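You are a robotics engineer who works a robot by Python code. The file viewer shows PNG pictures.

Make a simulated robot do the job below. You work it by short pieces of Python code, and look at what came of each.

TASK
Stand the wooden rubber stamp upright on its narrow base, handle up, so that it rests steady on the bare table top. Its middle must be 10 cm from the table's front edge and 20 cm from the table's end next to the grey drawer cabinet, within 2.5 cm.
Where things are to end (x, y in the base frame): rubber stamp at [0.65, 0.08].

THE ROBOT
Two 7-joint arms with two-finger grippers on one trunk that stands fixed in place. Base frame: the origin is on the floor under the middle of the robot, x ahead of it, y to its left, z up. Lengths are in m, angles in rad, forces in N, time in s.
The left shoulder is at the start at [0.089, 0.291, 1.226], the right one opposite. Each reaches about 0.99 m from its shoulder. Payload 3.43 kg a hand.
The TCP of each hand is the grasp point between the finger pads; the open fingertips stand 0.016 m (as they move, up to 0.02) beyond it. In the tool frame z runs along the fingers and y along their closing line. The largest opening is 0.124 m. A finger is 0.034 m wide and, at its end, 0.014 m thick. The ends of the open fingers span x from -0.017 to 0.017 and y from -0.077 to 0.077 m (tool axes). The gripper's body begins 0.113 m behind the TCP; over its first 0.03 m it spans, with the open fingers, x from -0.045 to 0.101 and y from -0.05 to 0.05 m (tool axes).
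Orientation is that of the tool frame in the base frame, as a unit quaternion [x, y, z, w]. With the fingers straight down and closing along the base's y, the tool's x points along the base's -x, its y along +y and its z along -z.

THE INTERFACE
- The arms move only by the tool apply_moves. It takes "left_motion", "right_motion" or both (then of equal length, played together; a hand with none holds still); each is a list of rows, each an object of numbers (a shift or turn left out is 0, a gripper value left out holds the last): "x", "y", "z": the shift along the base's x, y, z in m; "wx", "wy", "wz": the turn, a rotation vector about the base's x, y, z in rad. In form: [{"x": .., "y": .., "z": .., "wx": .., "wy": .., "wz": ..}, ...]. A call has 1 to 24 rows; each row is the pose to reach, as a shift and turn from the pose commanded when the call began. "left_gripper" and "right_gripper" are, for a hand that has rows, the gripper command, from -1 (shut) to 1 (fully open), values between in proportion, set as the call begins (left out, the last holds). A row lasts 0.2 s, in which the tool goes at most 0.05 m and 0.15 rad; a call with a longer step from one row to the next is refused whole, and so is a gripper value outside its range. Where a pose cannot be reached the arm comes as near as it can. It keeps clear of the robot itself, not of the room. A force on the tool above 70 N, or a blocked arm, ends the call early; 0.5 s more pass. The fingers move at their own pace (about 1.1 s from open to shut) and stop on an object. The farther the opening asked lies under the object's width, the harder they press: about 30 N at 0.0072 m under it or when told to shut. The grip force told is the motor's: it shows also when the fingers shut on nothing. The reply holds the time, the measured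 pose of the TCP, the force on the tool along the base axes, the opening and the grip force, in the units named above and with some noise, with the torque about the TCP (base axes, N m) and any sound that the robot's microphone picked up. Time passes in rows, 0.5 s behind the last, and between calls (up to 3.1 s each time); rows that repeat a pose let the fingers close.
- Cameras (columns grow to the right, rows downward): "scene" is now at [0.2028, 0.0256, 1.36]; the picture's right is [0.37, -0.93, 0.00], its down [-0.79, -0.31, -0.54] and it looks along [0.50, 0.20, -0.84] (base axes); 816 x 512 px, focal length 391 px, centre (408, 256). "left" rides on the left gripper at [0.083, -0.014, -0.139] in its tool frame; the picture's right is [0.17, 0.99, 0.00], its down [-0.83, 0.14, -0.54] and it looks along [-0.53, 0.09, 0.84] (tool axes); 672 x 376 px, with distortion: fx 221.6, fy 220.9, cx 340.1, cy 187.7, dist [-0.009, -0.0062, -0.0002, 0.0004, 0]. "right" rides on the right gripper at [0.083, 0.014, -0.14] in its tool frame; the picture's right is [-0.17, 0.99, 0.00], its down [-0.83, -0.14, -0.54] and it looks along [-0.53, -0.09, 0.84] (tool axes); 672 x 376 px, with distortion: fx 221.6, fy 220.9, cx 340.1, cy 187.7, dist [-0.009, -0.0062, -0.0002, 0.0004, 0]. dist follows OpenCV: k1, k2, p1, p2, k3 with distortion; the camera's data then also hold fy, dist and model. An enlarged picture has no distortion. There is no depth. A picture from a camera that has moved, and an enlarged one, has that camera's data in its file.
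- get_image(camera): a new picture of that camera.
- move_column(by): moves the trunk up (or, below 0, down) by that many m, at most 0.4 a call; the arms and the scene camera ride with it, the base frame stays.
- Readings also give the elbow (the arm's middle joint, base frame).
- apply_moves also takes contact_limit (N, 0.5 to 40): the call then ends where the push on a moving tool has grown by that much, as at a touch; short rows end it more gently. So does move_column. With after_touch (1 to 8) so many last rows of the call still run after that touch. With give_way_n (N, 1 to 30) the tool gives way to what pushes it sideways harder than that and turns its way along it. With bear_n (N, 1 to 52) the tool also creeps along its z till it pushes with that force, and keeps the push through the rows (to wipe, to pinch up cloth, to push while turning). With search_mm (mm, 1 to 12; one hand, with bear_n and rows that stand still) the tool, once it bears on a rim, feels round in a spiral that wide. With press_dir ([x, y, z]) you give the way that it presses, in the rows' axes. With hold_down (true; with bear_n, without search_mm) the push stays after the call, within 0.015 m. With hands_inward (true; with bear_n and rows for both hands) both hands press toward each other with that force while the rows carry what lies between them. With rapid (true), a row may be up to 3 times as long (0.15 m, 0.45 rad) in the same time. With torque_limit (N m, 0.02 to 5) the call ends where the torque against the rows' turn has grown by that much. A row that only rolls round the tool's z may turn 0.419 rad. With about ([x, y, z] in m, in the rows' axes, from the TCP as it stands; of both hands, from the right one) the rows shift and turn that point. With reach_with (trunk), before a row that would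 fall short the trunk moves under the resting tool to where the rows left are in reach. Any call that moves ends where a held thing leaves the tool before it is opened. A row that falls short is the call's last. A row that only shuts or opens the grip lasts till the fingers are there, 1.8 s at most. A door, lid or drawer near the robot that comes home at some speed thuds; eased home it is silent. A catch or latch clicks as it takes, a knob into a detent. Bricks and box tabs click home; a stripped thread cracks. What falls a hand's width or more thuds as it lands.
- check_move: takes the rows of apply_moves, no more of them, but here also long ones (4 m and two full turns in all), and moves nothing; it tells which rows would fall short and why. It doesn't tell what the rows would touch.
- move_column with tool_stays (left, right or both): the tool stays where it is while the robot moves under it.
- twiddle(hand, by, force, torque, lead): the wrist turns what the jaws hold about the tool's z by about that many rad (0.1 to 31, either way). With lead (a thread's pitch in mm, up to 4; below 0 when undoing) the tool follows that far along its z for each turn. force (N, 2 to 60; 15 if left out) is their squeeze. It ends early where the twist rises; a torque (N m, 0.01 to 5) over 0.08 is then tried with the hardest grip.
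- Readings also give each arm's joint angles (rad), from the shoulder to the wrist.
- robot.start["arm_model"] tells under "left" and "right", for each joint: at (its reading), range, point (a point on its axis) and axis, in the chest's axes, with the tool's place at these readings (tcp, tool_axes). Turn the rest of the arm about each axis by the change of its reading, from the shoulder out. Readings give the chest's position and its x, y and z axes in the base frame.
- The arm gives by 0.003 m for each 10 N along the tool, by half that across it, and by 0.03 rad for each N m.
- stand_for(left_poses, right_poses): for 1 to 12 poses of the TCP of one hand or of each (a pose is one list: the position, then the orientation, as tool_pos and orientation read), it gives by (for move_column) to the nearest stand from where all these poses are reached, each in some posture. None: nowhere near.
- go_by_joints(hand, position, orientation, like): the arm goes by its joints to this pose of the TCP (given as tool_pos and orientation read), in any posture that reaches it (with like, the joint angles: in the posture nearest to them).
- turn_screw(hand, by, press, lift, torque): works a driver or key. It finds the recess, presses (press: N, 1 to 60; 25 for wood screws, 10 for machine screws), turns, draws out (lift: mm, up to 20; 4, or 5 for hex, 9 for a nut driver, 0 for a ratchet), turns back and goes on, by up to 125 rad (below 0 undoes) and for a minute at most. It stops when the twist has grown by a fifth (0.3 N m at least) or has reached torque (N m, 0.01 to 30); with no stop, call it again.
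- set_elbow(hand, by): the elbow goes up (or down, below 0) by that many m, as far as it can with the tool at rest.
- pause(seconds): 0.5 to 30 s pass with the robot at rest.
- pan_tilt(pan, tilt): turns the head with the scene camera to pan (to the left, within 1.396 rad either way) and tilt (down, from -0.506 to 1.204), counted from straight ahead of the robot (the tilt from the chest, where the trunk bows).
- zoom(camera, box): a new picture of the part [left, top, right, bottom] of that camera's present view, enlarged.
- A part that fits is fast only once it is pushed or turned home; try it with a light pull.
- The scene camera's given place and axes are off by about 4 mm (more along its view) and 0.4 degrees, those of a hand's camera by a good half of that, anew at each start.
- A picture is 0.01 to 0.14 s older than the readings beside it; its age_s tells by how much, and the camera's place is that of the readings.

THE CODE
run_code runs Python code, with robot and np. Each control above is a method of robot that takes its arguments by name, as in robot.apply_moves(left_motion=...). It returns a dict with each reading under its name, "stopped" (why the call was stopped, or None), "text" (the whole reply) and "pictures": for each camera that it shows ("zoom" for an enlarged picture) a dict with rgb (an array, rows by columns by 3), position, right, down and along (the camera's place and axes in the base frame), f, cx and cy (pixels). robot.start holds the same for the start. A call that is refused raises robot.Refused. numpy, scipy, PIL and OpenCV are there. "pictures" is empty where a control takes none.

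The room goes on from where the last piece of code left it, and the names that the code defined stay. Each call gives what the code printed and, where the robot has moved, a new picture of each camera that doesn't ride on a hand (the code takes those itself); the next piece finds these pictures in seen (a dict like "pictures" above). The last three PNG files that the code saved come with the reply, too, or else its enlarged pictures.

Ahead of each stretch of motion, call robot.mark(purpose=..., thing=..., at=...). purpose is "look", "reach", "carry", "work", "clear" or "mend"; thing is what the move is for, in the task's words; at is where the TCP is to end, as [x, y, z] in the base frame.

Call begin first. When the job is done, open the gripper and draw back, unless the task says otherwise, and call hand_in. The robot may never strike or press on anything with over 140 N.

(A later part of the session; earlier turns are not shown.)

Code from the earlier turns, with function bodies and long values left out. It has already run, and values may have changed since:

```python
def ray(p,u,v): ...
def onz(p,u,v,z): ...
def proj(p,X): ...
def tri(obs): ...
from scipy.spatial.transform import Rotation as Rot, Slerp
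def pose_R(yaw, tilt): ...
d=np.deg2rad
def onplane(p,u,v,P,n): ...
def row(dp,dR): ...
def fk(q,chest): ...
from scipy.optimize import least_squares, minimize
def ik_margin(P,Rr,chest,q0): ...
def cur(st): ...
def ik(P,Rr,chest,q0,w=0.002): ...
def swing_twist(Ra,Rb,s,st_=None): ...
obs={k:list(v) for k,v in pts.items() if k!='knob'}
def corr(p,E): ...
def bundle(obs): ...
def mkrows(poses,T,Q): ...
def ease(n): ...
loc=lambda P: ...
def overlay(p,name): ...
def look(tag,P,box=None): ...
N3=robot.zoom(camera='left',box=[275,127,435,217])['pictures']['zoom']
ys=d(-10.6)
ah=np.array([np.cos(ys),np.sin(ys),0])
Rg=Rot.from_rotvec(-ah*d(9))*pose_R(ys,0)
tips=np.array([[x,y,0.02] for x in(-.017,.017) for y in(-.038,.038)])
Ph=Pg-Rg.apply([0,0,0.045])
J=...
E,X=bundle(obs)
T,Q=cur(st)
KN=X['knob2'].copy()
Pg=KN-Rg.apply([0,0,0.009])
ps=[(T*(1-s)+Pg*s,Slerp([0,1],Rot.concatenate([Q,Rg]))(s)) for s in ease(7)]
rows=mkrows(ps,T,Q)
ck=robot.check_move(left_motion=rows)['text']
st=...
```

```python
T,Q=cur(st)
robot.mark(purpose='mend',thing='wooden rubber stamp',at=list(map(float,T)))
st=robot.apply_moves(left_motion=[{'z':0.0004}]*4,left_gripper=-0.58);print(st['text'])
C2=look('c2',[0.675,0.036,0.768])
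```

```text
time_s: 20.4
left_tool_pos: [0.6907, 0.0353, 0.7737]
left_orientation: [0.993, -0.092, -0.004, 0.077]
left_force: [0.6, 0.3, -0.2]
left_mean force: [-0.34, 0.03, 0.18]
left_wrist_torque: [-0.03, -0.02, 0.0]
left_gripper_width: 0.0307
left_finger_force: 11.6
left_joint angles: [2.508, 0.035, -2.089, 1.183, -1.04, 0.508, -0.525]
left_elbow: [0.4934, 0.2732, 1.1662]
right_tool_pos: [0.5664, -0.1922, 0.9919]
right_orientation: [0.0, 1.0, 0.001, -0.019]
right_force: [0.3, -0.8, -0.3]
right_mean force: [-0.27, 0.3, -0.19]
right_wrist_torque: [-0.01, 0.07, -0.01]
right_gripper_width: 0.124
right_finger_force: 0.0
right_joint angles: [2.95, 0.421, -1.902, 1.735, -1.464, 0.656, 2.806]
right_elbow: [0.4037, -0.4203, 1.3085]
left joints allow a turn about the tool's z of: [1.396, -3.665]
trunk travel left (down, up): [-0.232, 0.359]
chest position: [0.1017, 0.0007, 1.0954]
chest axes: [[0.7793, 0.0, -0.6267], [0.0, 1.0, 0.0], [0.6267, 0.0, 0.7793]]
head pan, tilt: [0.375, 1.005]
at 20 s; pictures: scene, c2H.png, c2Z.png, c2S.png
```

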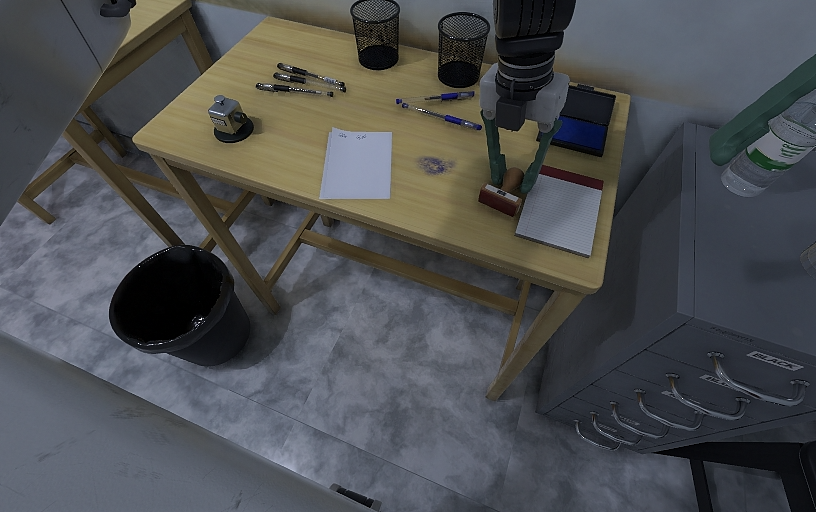

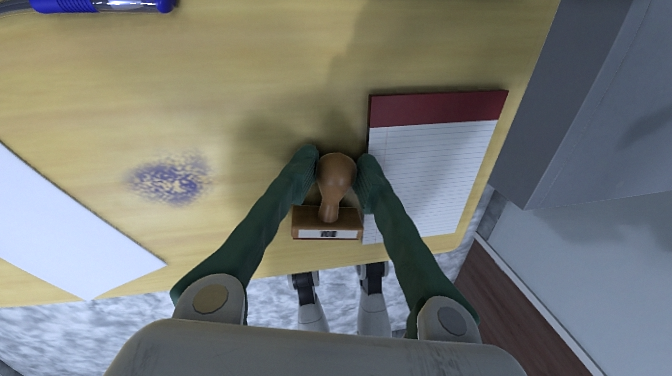

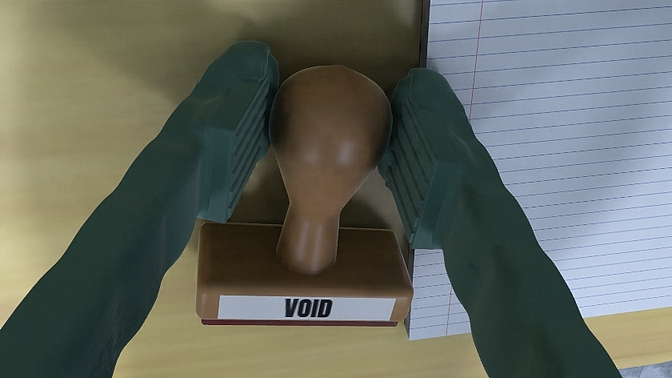

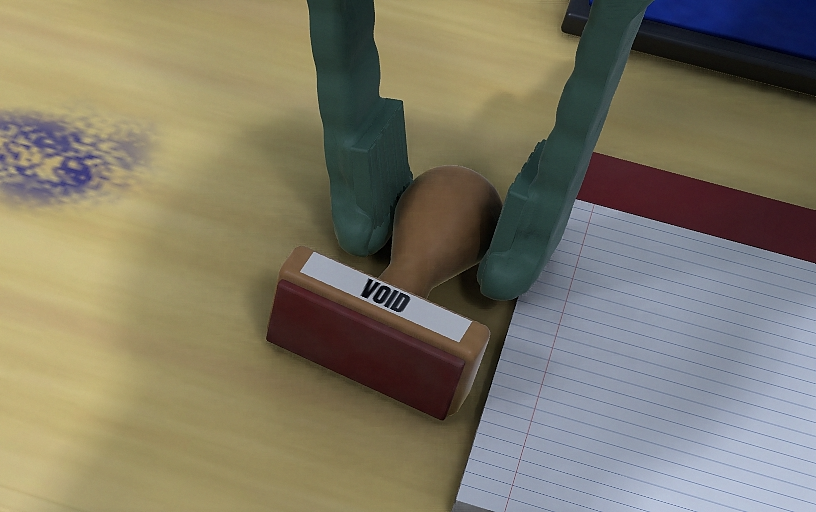

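```python
T,Q=cur(st);zt=0.750
l2=np.array([X[k] for k in['l2 right rubber','l2 right handle','l2 left rubber','l2 left handle']])
exn=l2[0]+l2[1]-l2[2]-l2[3];exn[2]=0;exn/=np.linalg.norm(exn);e2=np.cross([0,0,1],exn)
ax=e2*np.cos(d(1.3))+np.array([0,0,np.sin(d(1.3))])
RS=Rot.from_matrix(np.stack([exn,np.cross(ax,exn),ax],1));PS=l2.mean(0)-RS.apply([0,-0.015,0.010])
print('knob in stamp',RS.inv().apply(X['knob2']-PS),RS.inv().apply(l2-PS),RS.inv().apply(X['rub2 left bottom']-PS))
PSt,RSt=Q.inv().apply(PS-T),Q.inv()*RS;print(PSt,RSt.as_matrix())
RSf=Rot.from_euler('z',d(-26-90));Rl=RSf*RSt.inv();Pl=np.array([0.65,0.08,zt])-Rl.apply(PSt);print(Pl,Rl.as_matrix())
stp=np.array([PSt+RSt.apply([x,y,z]) for x in(-.031,.031) for y in(-.015,.015) for z in(0,0.017)])
sl=Slerp([0,1],Rot.concatenate([Q,Rl]));ps=[]
fr=[0,0.02,0.07,0.14,0.22,0.30,0.38,0.46,0.54,0.62,0.69,0.74,0.77]
cl=[0.004,0.009,0.012]+[0.012]*10
for s,c in zip(fr,cl):
    Rr=sl(s);b=min(1,s/0.85);P=T*(1-b)+Pl*b;P[2]=zt+c-Rr.apply(stp)[:,2].min();ps.append((P,Rr))
print(np.array([p for p,_ in ps]),(Rl*Q.inv()).magnitude())
rows=mkrows(ps,T,Q);ck=robot.check_move(left_motion=mkrows(ps+[(Pl+[0,0,.01],Rl),(Pl,Rl),(Pl-Rl.apply([0,0,0.06])+[0,0,0.04],Rl)],T,Q))['text'];print(ck)
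if 'every row' in ck:
    robot.mark(purpose='carry',thing='wooden rubber stamp',at=list(map(float,Pl)))
    st=robot.apply_moves(left_motion=rows);print(st['text'])
    T,Q=cur(st)
    K2=look('k2',T+Q.apply(PSt+RSt.apply([0,0,0.045])))
```

```text
knob in stamp [ 0.0006 -0.0001  0.0611] [[ 0.0248 -0.015   0.0055]
 [ 0.0246 -0.015   0.0145]
 [-0.0247 -0.0148  0.0056]
 [-0.0247 -0.0152  0.0144]] [-0.0284  0.0125  0.0002]
[-0.0607 -0.0004  0.0086] [[ 0.002   0.0165  0.9999]
 [ 0.9881 -0.1536  0.0005]
 [ 0.1536  0.988  -0.0166]]
[0.6436 0.084  0.8108] [[ 0.0139 -0.5712  0.8207]
 [-0.0091 -0.8208 -0.5712]
 [ 0.9999  0.0005 -0.0166]]
[[0.6907 0.0353 0.7779]
 [0.6896 0.0364 0.7848]
 [0.6868 0.0393 0.7926]
 [0.6829 0.0433 0.799 ]
 [0.6785 0.0479 0.8057]
 [0.6741 0.0525 0.8116]
 [0.6696 0.0571 0.8168]
 [0.6652 0.0617 0.821 ]
 [0.6608 0.0663 0.8243]
 [0.6564 0.0708 0.8266]
 [0.6525 0.0749 0.8277]
 [0.6497 0.0777 0.828 ]
 [0.648  0.0794 0.828 ]] 1.5668453820645225
every row is in reach
time_s: 23.6
left_tool_pos: [0.6469, 0.0801, 0.8272]
left_orientation: [0.802, -0.194, 0.534, 0.187]
left_force: [0.0, 0.2, 0.6]
left_wrist_torque: [0.02, 0.01, 0.01]
left_gripper_width: 0.0307
left_finger_force: 11.4
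left_joint angles: [2.232, 0.719, -2.157, 2.218, 0.34, -0.887, -1.592]
left_elbow: [0.4233, 0.5251, 1.0569]
right_tool_pos: [0.5663, -0.1924, 0.9918]
right_orientation: [0.0, 1.0, 0.001, -0.019]
right_force: [-1.0, 0.2, -0.2]
right_wrist_torque: [0.0, 0.0, -0.04]
right_gripper_width: 0.124
right_finger_force: 0.1
right_joint angles: [2.951, 0.421, -1.902, 1.733, -1.466, 0.658, 2.805]
right_elbow: [0.4015, -0.422, 1.3087]
left joints allow a turn about the tool's z of: [1.571, -4.887]
trunk travel left (down, up): [-0.232, 0.359]
chest position: [0.102, -0.0001, 1.0953]
chest axes: [[0.7788, 0.0002, -0.6273], [-0.0001, 1.0, 0.0002], [0.6273, -0.0001, 0.7788]]
head pan, tilt: [0.375, 1.005]
at 24 s; pictures: scene, k2H.png, k2Z.png, k2S.png
```

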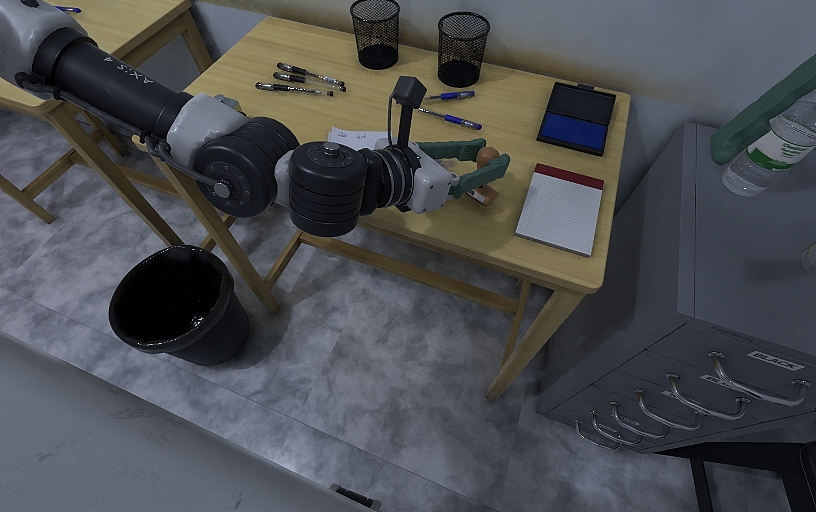

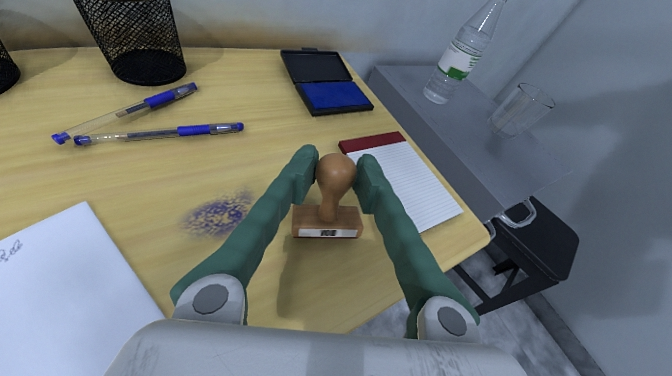

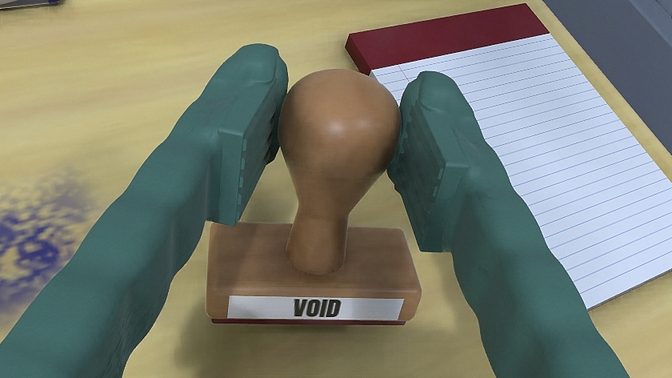

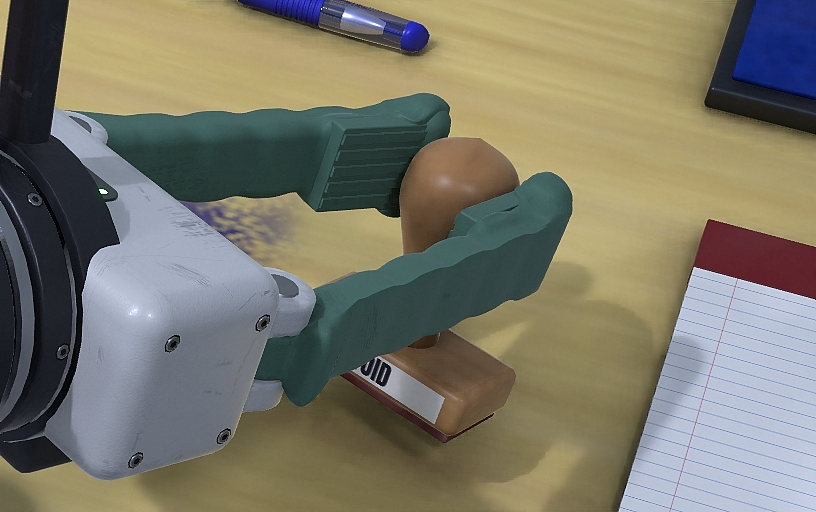

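```python
MP={'rr':[0.0247,-0.015,0.0055],'rh':[0.0247,-0.015,0.0145],'lr':[-0.0247,-0.015,0.0055],'lh':[-0.0247,-0.015,0.0145],'k':[0,0,0.0615]}
def fit(ob,P0,R0_):
    ob=[(corr(p,E),k,u,v) for p,k,u,v in ob]
    def f(v):
        Rr=Rot.from_rotvec(v[3:])*R0_
        return np.concatenate([proj(p,P0+v[:3]+Rr.apply(MP[k]))[0]-[u,w] for p,k,u,w in ob])
    r=least_squares(f,np.zeros(6),x_scale=[.001]*3+[.02]*3);return P0+r.x[:3],Rot.from_rotvec(r.x[3:])*R0_,np.abs(r.fun).max()
Pa_,Ra_,e=fit([(C2[1],'rr',391,321),(C2[1],'rh',396,298.5),(C2[1],'lr',217.5,319),(C2[1],'lh',220,295),(C2[1],'k',331,124),(C2[2],'rr',459,343),(C2[2],'rh',472,321),(C2[2],'lr',300,272),(C2[2],'lh',314,252)],PS,RS);print(Pa_-PS,np.rad2deg((Ra_*RS.inv()).as_rotvec()),e)
P0=T+Q.apply(PSt);R0_=Q*RSt
Pb,Rb,e=fit([(K2[1],'rr',397,320),(K2[1],'rh',404.5,299),(K2[1],'lr',228,318),(K2[1],'lh',229.5,295),(K2[1],'k',339.5,127.5),(K2[2],'rr',436,425),(K2[2],'rh',445,397)],P0,R0_);print(Pb-P0,np.rad2deg((Rb*R0_.inv()).as_rotvec()),e,Rb.apply([0,0,1]))
PSt2,RSt2=Q.inv().apply(Pb-T),Q.inv()*Rb
Rl=RSf*RSt2.inv();Pl=np.array([0.65,0.08,zt])-Rl.apply(PSt2);print(Pl,Rl.as_matrix())
print('box clearance',(Pl+Rl.apply([[-0.047,0,-0.105],[-0.047,0,-0.15]])))
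j=corr(J[0],E);print('front edge',[onz(j,u,v,0.748)[:2] for u,v in[(10,276),(160,260),(280,246),(425,226)]],'end',[onz(j,u,v,0.748)[:2] for u,v in[(455,188),(480,112),(510,20)]])
```

```text
[ 0.     -0.0007 -0.0003] [-0.1741  0.0015 -0.1482] 2.7960348640019106
[ 0.001  -0.0028  0.0001] [-1.4844 -1.6599 -0.3676] 0.7910916061466651 [ 0.3139 -0.0811  0.946 ]
[0.6445 0.0853 0.8104] [[ 0.0428 -0.5615  0.8264]
 [-0.0329 -0.8275 -0.5605]
 [ 0.9985 -0.0032 -0.0539]]
box clearance [[0.5558 0.1457 0.7691]
 [0.5186 0.1709 0.7715]]
front edge [array([0.548 , 0.4455]), array([0.5492, 0.2592]), array([0.5484, 0.1093]), array([ 0.5526, -0.0961])] end [array([ 0.6162, -0.1234]), array([ 0.7134, -0.1222]), array([ 0.7918, -0.1219])]
at 24 s; pictures: none, as the robot has not moved
```

```python
stp=np.array([PSt2+RSt2.apply([x,y,z]) for x in(-.031,.031) for y in(-.015,.015) for z in(0,0.017)])
sl=Slerp([0,1],Rot.concatenate([Q,Rl]));ps=[]
for s in ease(5):
    Rr=sl(s);P=T*(1-s)+Pl*s;P[2]=zt+0.012-0.007*s-Rr.apply(stp)[:,2].min();ps.append((P,Rr))
rows=mkrows(ps,T,Q);ck=robot.check_move(left_motion=mkrows(ps+[(Pl-[0,0,.004],Rl)],T,Q))['text'];print(ck)
if 'every row' in ck:
    robot.mark(purpose='carry',thing='wooden rubber stamp',at=list(map(float,Pl)))
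    st=robot.apply_moves(left_motion=rows);print(st['stopped'],st['left_tool_pos'],st['left_force'],st['left_gripper_width'])
    if not st['stopped']:
        T,Q=cur(st);dz=Pl[2]-0.003-T[2]
        st=robot.apply_moves(left_motion=[{'z':float(dz*(i+1)/7)} for i in range(7)],contact_limit=2);print(st['text'])
    T,Q=cur(st);print(T+Q.apply(PSt2),(Q*RSt2).apply([0,0,1]))
    K3=look('k3',T+Q.apply(PSt+RSt.apply([0,0,0.04])))
```

```text
every row is in reach
None [0.6454, 0.0864, 0.8155] [0.1, 0.9, -0.4] 0.0307
time_s: 26.8
left_tool_pos: [0.6463, 0.0858, 0.8111]
left_orientation: [0.691, -0.215, 0.66, 0.201]
left_force: [-1.1, 0.3, 0.1]
left_wrist_torque: [-0.01, 0.02, 0.02]
left_gripper_width: 0.0307
left_finger_force: 11.8
left_joint angles: [1.845, 0.719, -2.105, 2.079, 0.986, -0.534, -2.304]
left_elbow: [0.3951, 0.5233, 0.9449]
right_tool_pos: [0.5663, -0.1922, 0.9919]
right_orientation: [0.0, 1.0, 0.002, -0.02]
right_force: [1.4, 0.1, 0.0]
right_wrist_torque: [-0.01, -0.03, 0.02]
right_gripper_width: 0.124
right_finger_force: 0.0
right_joint angles: [2.953, 0.421, -1.901, 1.733, -1.468, 0.66, 2.805]
right_elbow: [0.4015, -0.422, 1.3087]
left joints allow a turn about the tool's z of: [0.698, -5.411]
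trunk travel left (down, up): [-0.231, 0.359]
chest position: [0.1027, 0.0007, 1.0937]
chest axes: [[0.7783, 0.0, -0.6278], [0.0, 1.0, 0.0], [0.6278, 0.0, 0.7783]]
head pan, tilt: [0.375, 1.005]
stopped in row 7 (left hand): the force on the tool changed by as much as was asked; the commanded pose now lies on the row's line, as far along as the tool got
[0.6522 0.0804 0.7508] [-0.0067  0.0012  1.    ]
at 27 s; pictures: scene, k3H.png, k3Z.png, k3S.png
```

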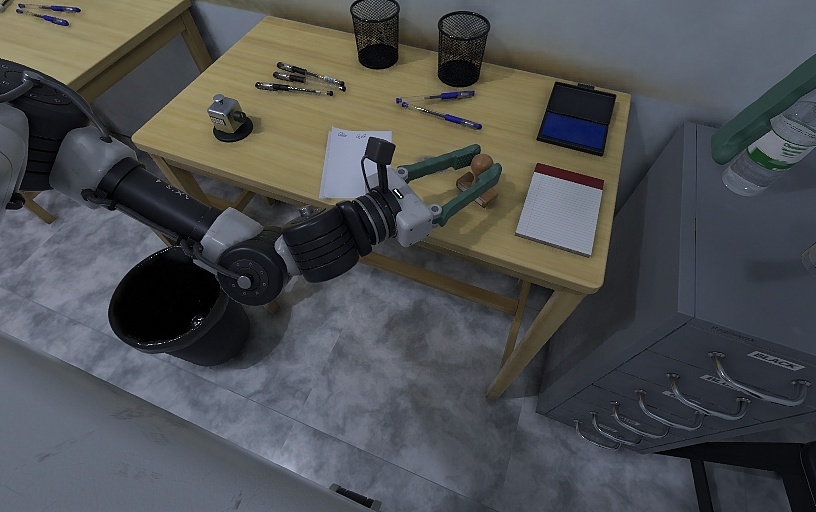

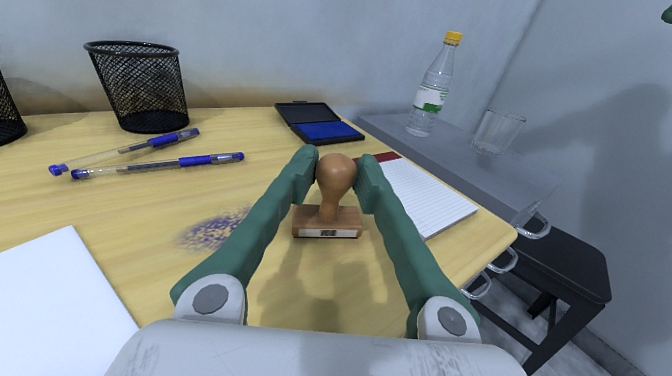

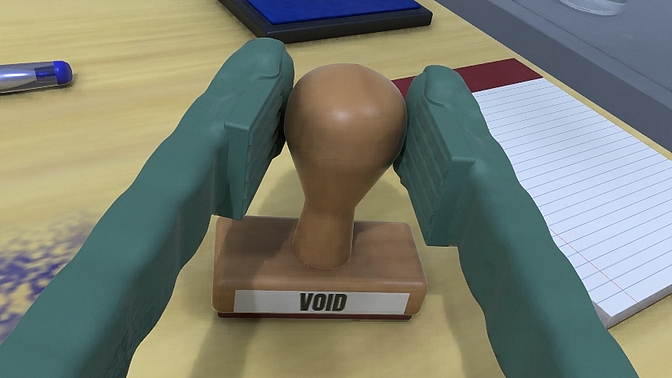

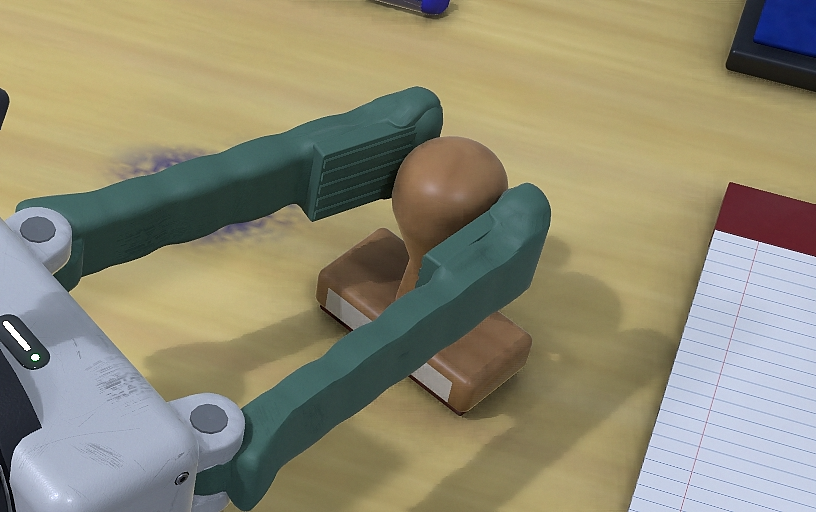

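```python
T,Q=cur(st);Pe=T-Q.apply([0,0,0.07])+[0,0,0.10]
ps=[(T*(1-s)+Pe*s,Q) for s in ease(7)]
rows=mkrows(ps,T,Q);ck=robot.check_move(left_motion=rows)['text'];print(ck)
if 'every row' in ck:
    robot.mark(purpose='clear',thing='wooden rubber stamp',at=list(map(float,Pe)))
    st=robot.apply_moves(left_motion=[{'x':0.0}]*2,left_gripper=0.2);print(st['left_gripper_width'],st['stopped'])
    if st['left_gripper_width']>0.055:
        st=robot.apply_moves(left_motion=rows);print(st['text'])
    FZ=robot.zoom(camera='scene',box=[420,135,550,215])['pictures']['zoom'];FZ['cam']=0
    p=robot.get_image(camera='right')['pictures']['right'];u,v=proj(p,[0.65,0.08,0.785])[0]
    FR=robot.zoom(camera='right',box=[int(u-80),int(v-45),int(u+80),int(v+45)])['pictures']['zoom'];FR['cam']=2
    FA=robot.zoom(camera='scene',box=[380,60,650,310])['pictures']['zoom'];FA['cam']=0
```

```text
every row is in reach
0.0739 None
time_s: 29.8
left_tool_pos: [0.588, 0.1247, 0.9148]
left_orientation: [0.692, -0.215, 0.659, 0.201]
left_force: [-0.3, 0.9, -0.6]
left_wrist_torque: [-0.02, 0.0, 0.0]
left_gripper_width: 0.0739
left_finger_force: 0.1
left_joint angles: [1.97, 0.927, -2.103, 2.452, 0.963, -0.649, -2.428]
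left_elbow: [0.3593, 0.5807, 0.9953]
right_tool_pos: [0.5663, -0.1921, 0.9921]
right_orientation: [0.001, 1.0, 0.002, -0.019]
right_force: [-0.5, -0.3, 0.5]
right_wrist_torque: [-0.02, -0.02, -0.01]
right_gripper_width: 0.124
right_finger_force: 0.0
right_joint angles: [2.951, 0.421, -1.901, 1.733, -1.466, 0.66, 2.805]
right_elbow: [0.4015, -0.422, 1.3087]
left joints allow a turn about the tool's z of: [0.524, -5.411]
trunk travel left (down, up): [-0.231, 0.359]
chest position: [0.1016, -0.0001, 1.0949]
chest axes: [[0.7787, 0.0, -0.6274], [0.0, 1.0, 0.0], [0.6274, 0.0, 0.7787]]
head pan, tilt: [0.375, 1.005]
at 30 s; pictures: scene, 188_zoom.png, 190_zoom.png, 191_zoom.png
```

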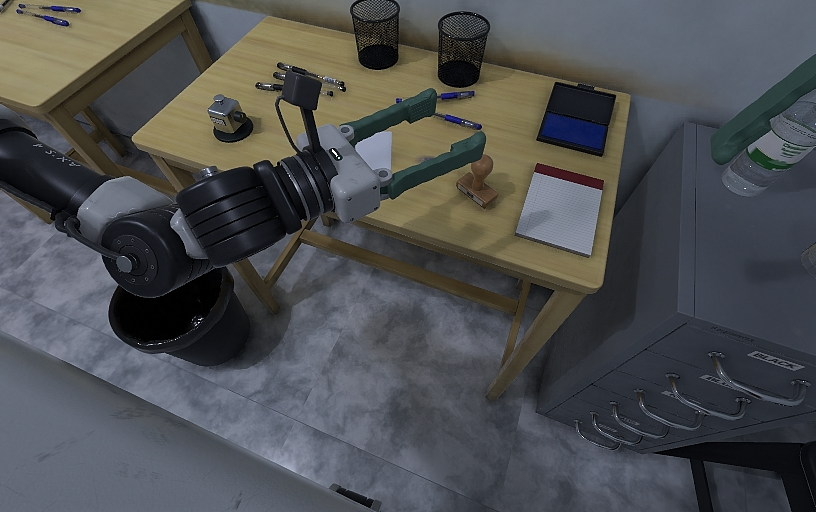

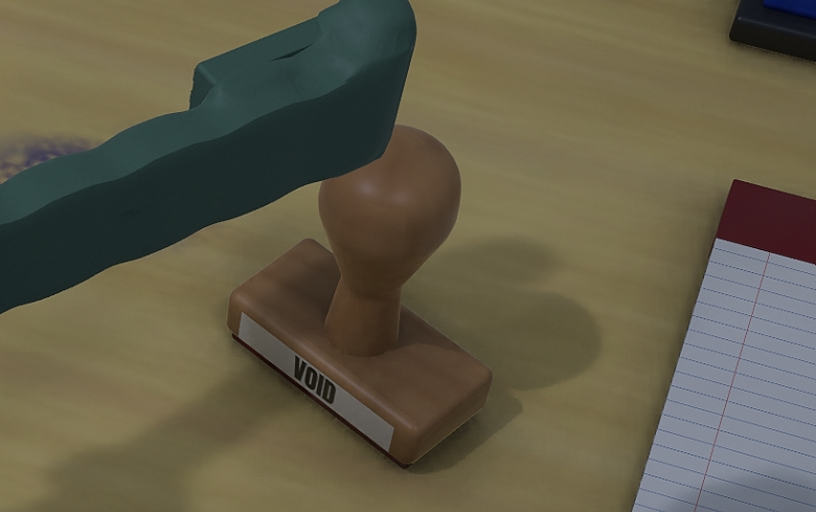

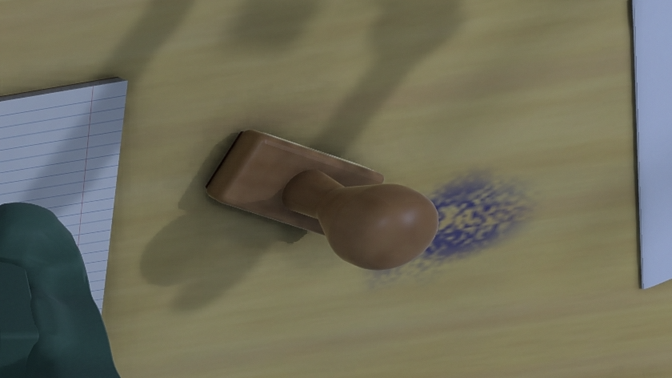

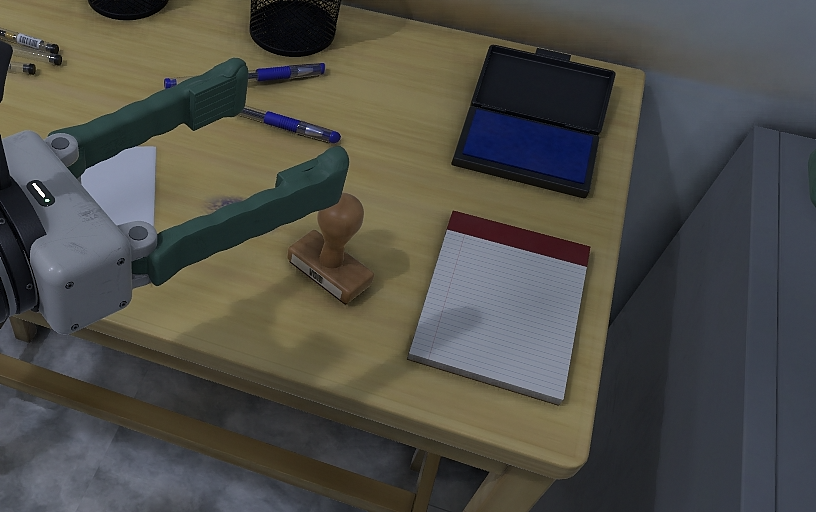

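```python
Pf,Rf,e=fit([(FZ,'rr',387,452),(FZ,'rh',394,428),(FZ,'lr',239,337),(FZ,'lh',241,312),(FZ,'k',390,194),(FR,'k',381,226)],np.array([0.65,0.08,0.75]),RSf)
print(Pf,Rf.apply([0,0,1]),e,'from front edge',Pf[0]-0.549,'from end',Pf[1]+0.122)
```

```text
[0.6508 0.0811 0.7489] [ 0.0087 -0.0054  0.9999] 1.2967980390802722 from front edge 0.10183471034806857 from end 0.20312030719635474
at 30 s; pictures: none, as the robot has not moved
```

Request:
hand_in()

```text
Handed in.
```

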